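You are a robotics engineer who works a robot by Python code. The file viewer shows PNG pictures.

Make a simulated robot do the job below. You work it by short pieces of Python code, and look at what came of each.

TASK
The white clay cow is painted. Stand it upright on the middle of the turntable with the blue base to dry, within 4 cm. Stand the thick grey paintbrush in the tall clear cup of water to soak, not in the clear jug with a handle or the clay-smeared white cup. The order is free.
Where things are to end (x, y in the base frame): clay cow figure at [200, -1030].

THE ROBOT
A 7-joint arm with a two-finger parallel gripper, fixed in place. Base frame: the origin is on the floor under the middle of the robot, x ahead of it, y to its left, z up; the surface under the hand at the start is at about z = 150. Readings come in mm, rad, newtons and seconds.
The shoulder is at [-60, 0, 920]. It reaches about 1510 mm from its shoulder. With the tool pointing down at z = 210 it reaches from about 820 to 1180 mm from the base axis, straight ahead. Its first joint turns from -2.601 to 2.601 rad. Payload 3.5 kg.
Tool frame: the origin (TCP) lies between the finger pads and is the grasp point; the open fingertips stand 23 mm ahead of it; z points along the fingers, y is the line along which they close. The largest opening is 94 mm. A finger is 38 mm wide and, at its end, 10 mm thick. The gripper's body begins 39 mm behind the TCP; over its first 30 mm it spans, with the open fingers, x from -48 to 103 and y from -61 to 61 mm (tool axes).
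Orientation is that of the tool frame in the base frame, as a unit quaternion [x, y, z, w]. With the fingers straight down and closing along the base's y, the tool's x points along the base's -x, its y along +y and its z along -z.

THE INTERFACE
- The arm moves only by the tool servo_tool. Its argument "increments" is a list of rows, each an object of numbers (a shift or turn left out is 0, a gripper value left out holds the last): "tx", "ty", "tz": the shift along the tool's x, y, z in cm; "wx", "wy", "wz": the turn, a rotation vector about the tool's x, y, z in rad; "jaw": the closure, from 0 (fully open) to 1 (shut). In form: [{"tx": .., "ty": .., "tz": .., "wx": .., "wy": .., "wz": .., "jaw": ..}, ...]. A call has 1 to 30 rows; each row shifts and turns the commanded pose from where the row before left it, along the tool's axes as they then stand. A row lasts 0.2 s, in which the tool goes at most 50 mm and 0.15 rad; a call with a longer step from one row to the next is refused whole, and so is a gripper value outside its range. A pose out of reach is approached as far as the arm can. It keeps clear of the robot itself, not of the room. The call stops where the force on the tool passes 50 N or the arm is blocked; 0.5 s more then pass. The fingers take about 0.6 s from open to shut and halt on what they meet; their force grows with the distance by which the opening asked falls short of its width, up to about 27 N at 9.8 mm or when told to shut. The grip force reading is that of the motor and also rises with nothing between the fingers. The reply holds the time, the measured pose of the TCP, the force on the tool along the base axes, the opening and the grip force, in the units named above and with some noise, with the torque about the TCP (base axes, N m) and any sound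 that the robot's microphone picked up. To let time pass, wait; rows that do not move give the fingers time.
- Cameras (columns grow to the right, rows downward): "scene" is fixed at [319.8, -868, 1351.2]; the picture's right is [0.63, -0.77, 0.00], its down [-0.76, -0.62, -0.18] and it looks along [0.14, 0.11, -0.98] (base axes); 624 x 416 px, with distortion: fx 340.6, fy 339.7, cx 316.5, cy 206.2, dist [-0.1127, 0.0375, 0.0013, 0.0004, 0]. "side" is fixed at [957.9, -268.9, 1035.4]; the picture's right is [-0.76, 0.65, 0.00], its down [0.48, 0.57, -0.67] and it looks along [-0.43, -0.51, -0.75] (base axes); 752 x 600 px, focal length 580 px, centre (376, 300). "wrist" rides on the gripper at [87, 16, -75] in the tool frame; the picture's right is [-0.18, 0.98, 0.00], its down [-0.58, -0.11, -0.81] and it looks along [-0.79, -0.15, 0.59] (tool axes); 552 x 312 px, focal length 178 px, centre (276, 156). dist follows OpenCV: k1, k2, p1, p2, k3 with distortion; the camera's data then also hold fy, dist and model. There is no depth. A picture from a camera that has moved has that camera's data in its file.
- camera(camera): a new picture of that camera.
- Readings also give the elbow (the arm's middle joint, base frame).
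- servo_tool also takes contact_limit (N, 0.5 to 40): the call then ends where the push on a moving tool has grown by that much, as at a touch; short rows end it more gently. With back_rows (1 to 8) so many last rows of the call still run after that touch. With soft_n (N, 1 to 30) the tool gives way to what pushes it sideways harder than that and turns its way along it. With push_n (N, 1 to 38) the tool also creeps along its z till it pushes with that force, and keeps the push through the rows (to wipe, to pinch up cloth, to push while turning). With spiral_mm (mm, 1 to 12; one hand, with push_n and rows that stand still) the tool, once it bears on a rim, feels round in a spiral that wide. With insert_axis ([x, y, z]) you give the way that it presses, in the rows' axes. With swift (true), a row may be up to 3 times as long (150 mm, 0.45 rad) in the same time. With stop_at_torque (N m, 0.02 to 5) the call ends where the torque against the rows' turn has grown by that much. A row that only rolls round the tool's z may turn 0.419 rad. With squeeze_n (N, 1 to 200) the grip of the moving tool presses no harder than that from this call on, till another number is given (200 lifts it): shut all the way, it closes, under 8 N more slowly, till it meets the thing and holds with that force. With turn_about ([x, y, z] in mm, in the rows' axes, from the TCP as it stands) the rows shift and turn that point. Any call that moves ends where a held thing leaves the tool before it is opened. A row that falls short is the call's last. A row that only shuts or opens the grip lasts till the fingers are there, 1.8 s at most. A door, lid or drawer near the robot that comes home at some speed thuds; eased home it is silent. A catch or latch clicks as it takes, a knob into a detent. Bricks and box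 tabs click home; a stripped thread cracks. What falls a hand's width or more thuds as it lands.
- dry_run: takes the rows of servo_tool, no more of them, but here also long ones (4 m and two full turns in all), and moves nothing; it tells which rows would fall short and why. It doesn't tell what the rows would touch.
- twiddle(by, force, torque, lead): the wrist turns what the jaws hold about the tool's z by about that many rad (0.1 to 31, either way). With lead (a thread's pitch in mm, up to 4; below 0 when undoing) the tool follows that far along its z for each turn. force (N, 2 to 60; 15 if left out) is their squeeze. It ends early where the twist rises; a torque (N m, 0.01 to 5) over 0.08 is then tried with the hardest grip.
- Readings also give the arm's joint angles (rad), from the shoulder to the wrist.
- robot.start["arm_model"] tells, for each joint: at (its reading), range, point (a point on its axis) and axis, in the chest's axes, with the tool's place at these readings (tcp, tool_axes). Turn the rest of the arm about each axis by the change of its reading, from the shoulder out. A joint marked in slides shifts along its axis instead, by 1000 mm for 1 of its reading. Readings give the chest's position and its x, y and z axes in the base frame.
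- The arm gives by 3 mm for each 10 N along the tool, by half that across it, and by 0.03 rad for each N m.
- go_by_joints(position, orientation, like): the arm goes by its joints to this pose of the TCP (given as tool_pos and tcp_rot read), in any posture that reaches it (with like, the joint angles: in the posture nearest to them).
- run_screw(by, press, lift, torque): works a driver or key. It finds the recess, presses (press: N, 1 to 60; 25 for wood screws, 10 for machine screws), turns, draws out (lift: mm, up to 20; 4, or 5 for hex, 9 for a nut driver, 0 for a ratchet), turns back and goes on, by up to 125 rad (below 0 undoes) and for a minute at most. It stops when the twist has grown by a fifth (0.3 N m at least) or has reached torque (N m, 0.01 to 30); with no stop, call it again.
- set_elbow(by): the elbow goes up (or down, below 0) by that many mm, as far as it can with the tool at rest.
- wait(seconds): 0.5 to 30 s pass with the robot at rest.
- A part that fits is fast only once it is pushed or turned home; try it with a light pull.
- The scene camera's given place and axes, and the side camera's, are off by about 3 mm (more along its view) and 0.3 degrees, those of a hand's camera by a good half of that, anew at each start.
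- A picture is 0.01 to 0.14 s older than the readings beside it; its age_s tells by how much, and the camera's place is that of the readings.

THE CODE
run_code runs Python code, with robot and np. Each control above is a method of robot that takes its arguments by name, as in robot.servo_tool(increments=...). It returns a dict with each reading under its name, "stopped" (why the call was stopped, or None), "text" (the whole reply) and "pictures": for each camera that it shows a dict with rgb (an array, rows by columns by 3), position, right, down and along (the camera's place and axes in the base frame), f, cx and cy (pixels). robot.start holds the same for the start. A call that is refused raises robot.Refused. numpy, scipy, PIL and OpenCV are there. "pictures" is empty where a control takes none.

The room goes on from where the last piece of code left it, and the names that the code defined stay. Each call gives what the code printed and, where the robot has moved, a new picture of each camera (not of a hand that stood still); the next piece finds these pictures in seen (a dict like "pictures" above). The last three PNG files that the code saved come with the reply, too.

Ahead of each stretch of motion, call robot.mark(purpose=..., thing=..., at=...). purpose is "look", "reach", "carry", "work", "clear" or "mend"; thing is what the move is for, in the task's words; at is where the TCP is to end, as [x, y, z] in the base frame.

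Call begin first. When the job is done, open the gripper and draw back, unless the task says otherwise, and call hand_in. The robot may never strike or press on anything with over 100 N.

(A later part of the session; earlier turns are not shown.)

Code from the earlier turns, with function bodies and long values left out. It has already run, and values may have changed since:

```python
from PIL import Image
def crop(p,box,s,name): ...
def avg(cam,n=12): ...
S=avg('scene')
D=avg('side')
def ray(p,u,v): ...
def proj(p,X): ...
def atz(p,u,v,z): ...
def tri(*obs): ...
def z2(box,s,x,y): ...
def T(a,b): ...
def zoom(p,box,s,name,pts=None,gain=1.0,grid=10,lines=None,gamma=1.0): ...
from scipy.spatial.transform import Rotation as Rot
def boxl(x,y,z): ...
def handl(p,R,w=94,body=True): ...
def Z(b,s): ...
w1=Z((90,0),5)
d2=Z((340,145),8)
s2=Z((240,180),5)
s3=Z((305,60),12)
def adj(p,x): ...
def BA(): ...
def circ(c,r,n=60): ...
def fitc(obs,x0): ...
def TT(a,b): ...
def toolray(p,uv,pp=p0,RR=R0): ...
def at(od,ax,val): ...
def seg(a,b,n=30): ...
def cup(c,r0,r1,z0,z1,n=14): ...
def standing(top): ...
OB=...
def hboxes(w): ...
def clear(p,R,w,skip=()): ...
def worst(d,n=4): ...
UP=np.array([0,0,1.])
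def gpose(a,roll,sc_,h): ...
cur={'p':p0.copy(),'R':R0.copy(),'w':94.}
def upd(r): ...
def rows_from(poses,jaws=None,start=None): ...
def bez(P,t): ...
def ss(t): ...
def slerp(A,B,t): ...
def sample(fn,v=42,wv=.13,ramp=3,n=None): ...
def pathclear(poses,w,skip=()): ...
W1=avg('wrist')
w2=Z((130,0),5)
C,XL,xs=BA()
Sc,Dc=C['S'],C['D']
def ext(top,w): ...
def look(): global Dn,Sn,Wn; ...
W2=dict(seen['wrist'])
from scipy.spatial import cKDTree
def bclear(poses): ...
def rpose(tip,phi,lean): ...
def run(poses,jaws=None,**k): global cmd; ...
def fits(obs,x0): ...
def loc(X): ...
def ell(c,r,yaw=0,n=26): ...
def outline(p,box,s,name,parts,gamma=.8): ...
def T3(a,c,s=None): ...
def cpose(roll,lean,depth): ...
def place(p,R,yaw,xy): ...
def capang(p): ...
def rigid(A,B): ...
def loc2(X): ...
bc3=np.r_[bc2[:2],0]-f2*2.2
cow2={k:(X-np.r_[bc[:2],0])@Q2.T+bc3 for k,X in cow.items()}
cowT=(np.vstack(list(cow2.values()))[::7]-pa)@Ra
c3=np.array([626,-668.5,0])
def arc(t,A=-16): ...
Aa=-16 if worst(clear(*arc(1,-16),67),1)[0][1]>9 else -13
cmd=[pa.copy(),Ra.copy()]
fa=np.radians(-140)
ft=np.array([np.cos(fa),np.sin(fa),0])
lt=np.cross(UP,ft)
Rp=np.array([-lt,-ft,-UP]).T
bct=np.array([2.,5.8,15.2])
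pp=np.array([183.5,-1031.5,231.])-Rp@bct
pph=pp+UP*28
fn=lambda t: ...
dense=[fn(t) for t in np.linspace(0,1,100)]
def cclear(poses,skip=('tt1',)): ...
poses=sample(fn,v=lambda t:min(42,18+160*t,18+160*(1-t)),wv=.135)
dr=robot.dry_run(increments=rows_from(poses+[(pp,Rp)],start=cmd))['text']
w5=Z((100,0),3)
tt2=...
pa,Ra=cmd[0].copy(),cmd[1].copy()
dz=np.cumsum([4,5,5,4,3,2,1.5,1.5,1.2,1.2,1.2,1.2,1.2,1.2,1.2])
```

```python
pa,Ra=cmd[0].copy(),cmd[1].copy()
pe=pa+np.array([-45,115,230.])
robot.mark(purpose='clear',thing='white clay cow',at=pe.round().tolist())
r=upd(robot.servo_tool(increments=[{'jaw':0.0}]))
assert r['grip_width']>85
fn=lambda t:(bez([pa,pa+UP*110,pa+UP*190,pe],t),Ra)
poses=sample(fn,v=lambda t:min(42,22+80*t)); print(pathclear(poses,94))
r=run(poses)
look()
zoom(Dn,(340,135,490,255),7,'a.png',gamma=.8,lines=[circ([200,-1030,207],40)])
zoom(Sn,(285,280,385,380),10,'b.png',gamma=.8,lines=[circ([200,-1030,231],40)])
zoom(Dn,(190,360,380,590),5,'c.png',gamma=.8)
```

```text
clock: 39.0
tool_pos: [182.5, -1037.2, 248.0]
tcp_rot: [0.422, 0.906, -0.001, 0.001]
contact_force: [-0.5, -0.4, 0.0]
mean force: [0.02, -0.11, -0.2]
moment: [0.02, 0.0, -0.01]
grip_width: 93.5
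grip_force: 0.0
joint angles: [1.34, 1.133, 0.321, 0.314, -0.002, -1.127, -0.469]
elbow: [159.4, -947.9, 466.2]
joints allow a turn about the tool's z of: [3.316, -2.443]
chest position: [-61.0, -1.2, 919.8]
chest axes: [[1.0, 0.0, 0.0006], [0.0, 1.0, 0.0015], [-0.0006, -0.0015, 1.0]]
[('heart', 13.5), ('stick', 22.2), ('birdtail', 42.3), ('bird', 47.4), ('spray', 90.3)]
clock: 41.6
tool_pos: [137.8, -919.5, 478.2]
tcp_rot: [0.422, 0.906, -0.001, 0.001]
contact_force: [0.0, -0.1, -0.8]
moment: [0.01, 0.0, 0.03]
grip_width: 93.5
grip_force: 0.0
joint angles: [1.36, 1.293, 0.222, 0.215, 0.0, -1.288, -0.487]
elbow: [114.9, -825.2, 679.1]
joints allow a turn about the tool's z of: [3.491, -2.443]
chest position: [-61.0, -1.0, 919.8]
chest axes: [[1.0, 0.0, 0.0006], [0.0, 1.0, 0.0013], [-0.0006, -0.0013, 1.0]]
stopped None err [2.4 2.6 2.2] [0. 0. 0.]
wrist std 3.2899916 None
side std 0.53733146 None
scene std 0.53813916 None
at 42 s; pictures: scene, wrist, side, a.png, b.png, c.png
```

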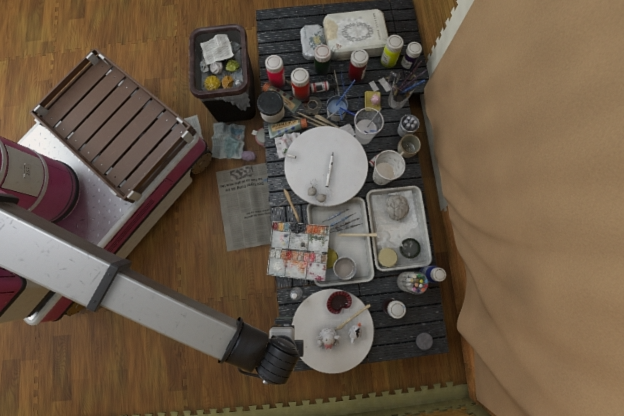

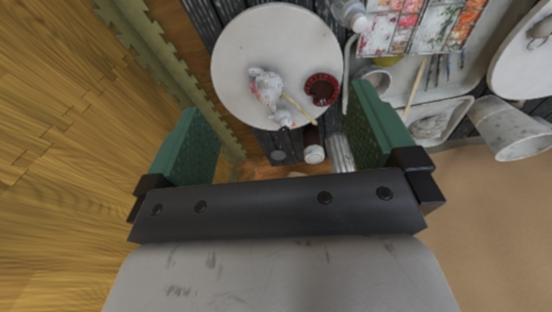

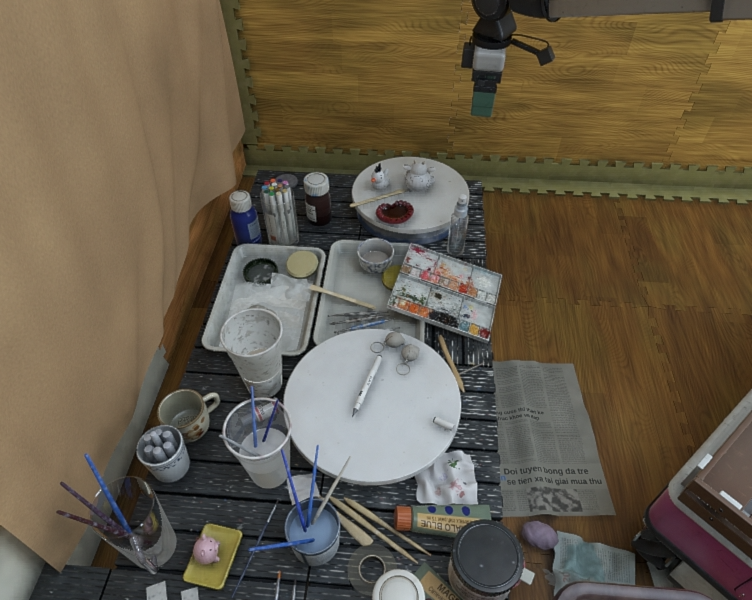

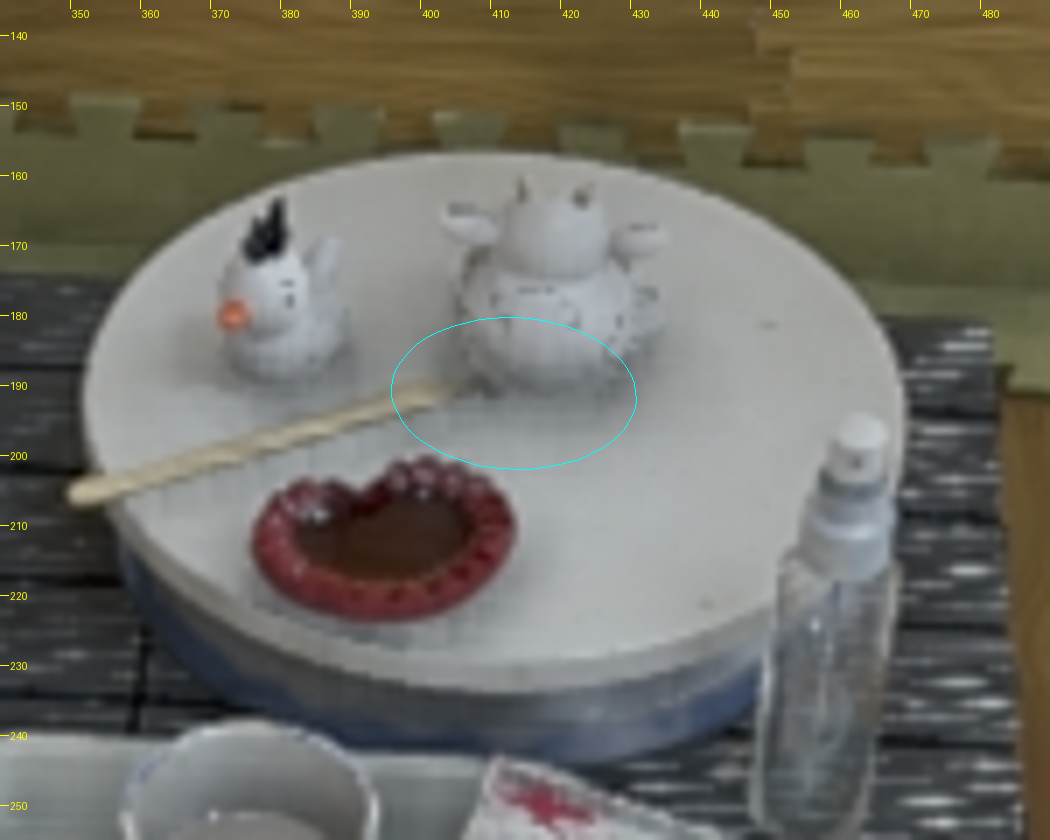

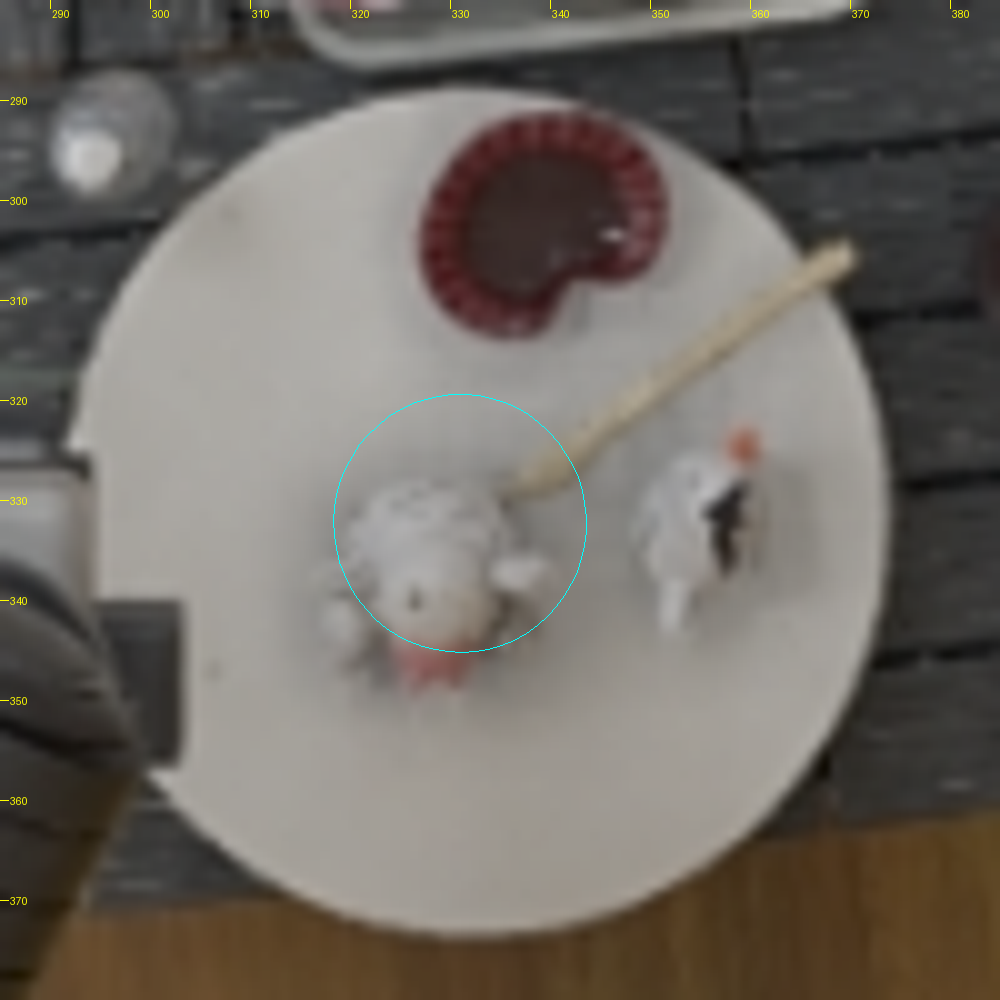

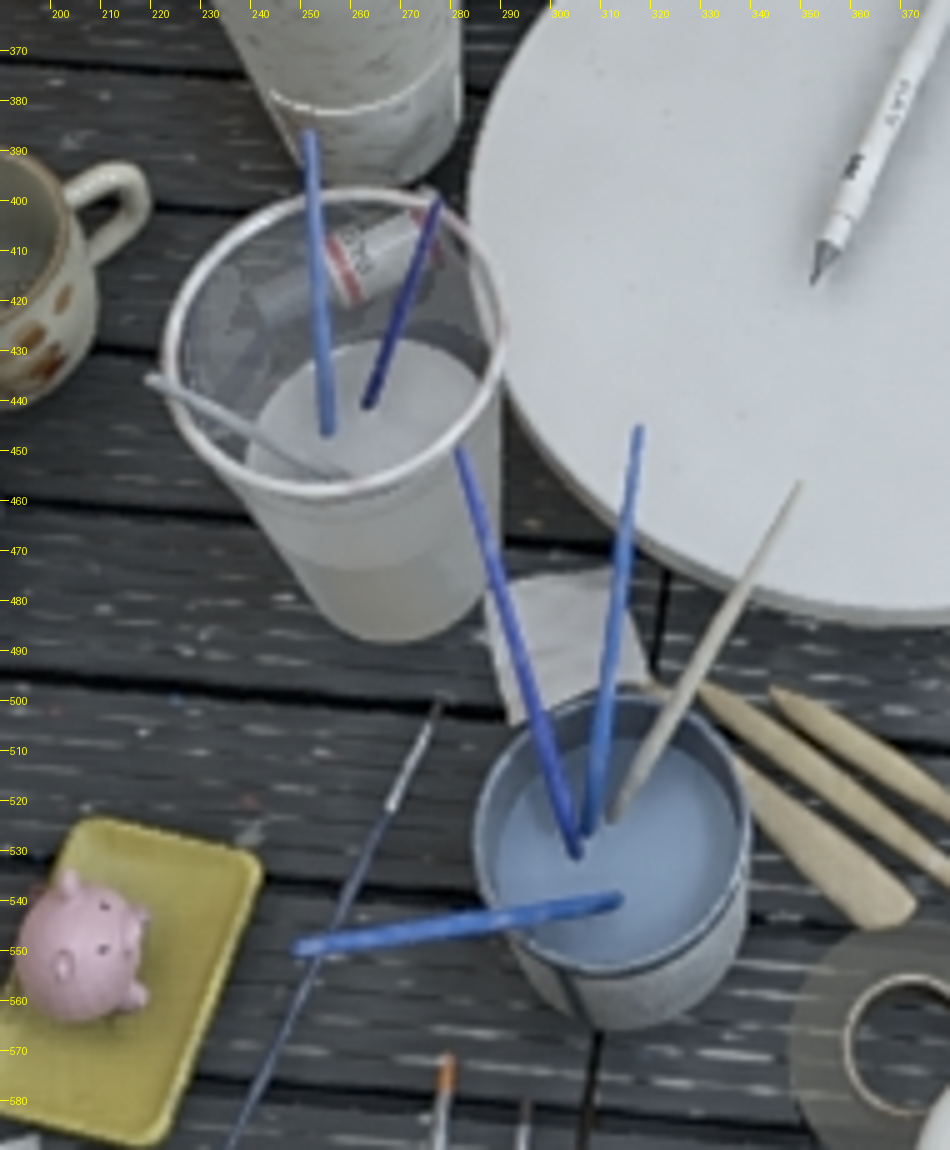

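```python
dA=Z((340,135),7); sA=Z((285,280),10)
hX=tri((Dn,*dA(553,235)),(Sn,*sA(440,595))); bX=tri((Dn,*dA(548,315)),(Sn,*sA(435,565)))
print('head',hX,'body',bX,'off nominal',np.linalg.norm(bX[0][:2]-[200,-1030]),'off measured centre',np.linalg.norm(bX[0][:2]-tt2[0][:2]),capang(Dn))
df=np.clip(np.abs(Dn['fl']-D['fl']).max(2)*4,0,255).astype(np.uint8); ds=np.clip(np.abs(Sn['fl']-S['fl']).max(2)*4,0,255).astype(np.uint8)
im=np.zeros((600,752+624),np.uint8); im[:,:752]=df; im[:416,752:]=ds; Image.fromarray(im).save('a.png')
zoom(W1,(220,0,470,110),6,'b.png',gamma=.9)
zoom(W2,(190,0,552,150),4,'c.png',gamma=.8)
def col(p,u,v): c=p['rgb'][int(v),int(u)].astype(float); return c.astype(int).tolist(),(c/c[1]).round(2).tolist()
print('wrist: taken',col(W1,*w2(730,240)),'standing',col(W1,*w2(590,40)),'lying',col(W1,*w2(1250,85)),col(W1,*w2(1350,58)),'turntable',col(W1,*w2(150,200)))
print('scene: taken',col(S,*s3(290,546)),'standing',col(S,*s3(310,660)),'lying',col(S,*s3(372,225)),'turntable',col(S,*s3(250,950)))
```

```text
head (array([  182. , -1034.8,   257.7]), [0.1, 0.1]) body (array([  184.6, -1032.1,   229.2]), [0.2, 0.2]) off nominal 15.542522317822156 off measured centre 19.981241202688107 (np.float32(178.66556), np.float64(7.75))
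wrist: taken ([142, 145, 151], [0.98, 1.0, 1.04]) standing ([62, 64, 69], [0.97, 1.0, 1.08]) lying ([62, 58, 52], [1.07, 1.0, 0.9]) ([97, 93, 87], [1.04, 1.0, 0.94]) turntable ([175, 176, 178], [0.99, 1.0, 1.01])
scene: taken ([118, 122, 127], [0.97, 1.0, 1.04]) standing ([109, 107, 104], [1.02, 1.0, 0.97]) lying ([73, 72, 68], [1.01, 1.0, 0.94]) turntable ([175, 174, 173], [1.01, 1.0, 0.99])
at 42 s; pictures: a.png, b.png, c.png
```

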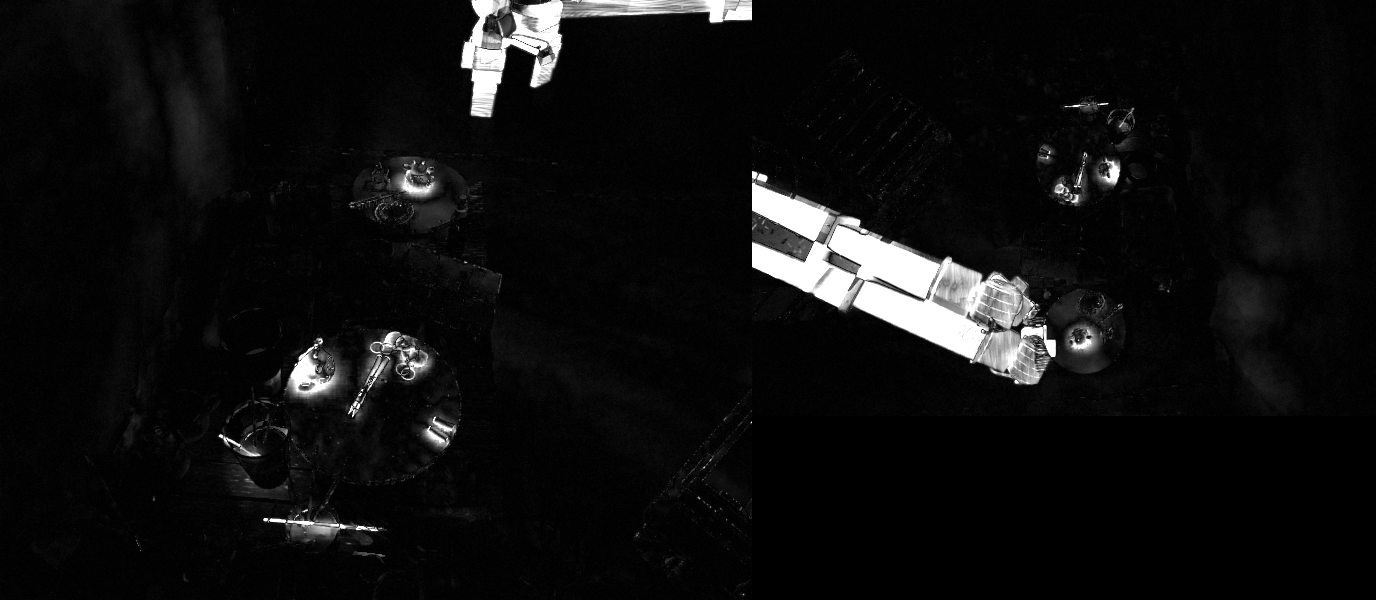

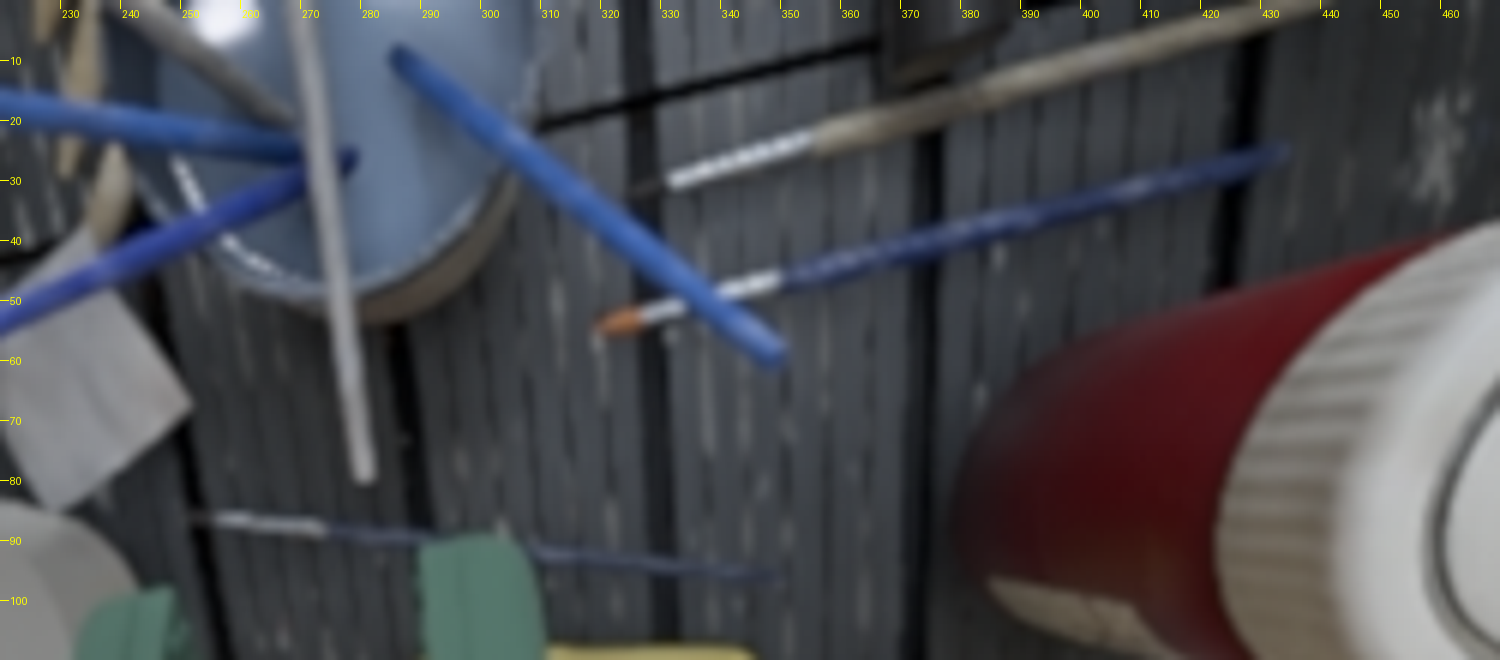

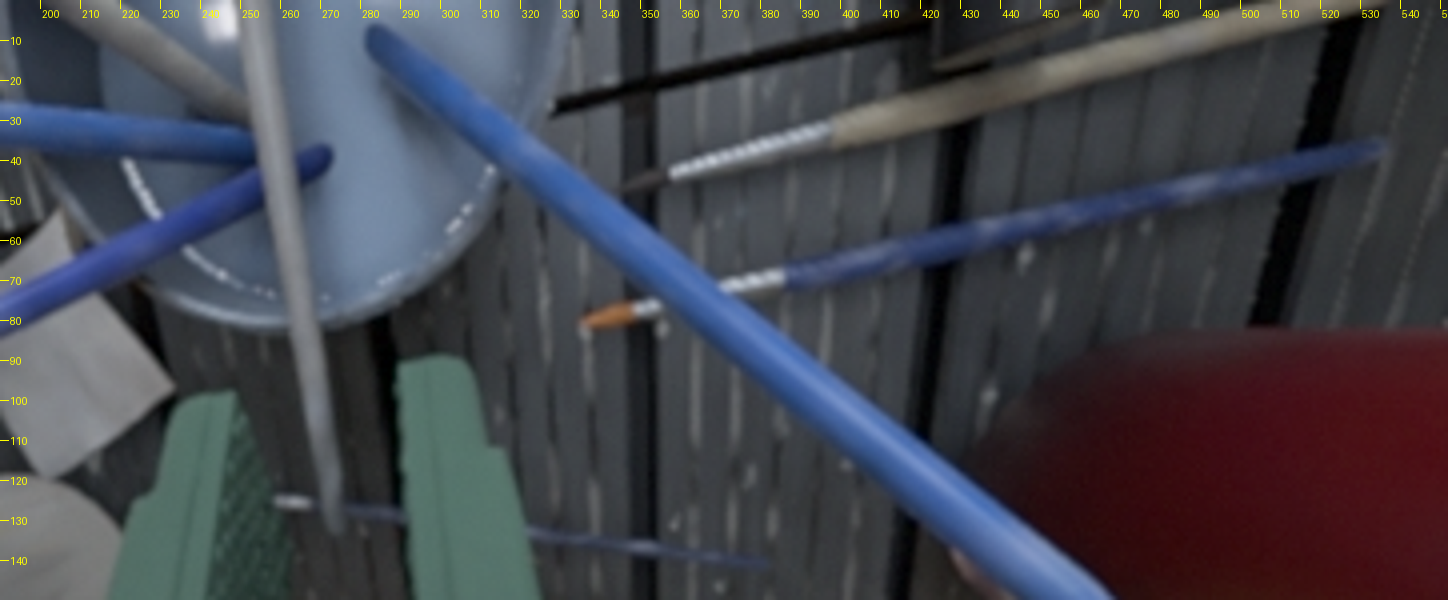

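Request:
hand_in()

```text
Handed in.
```

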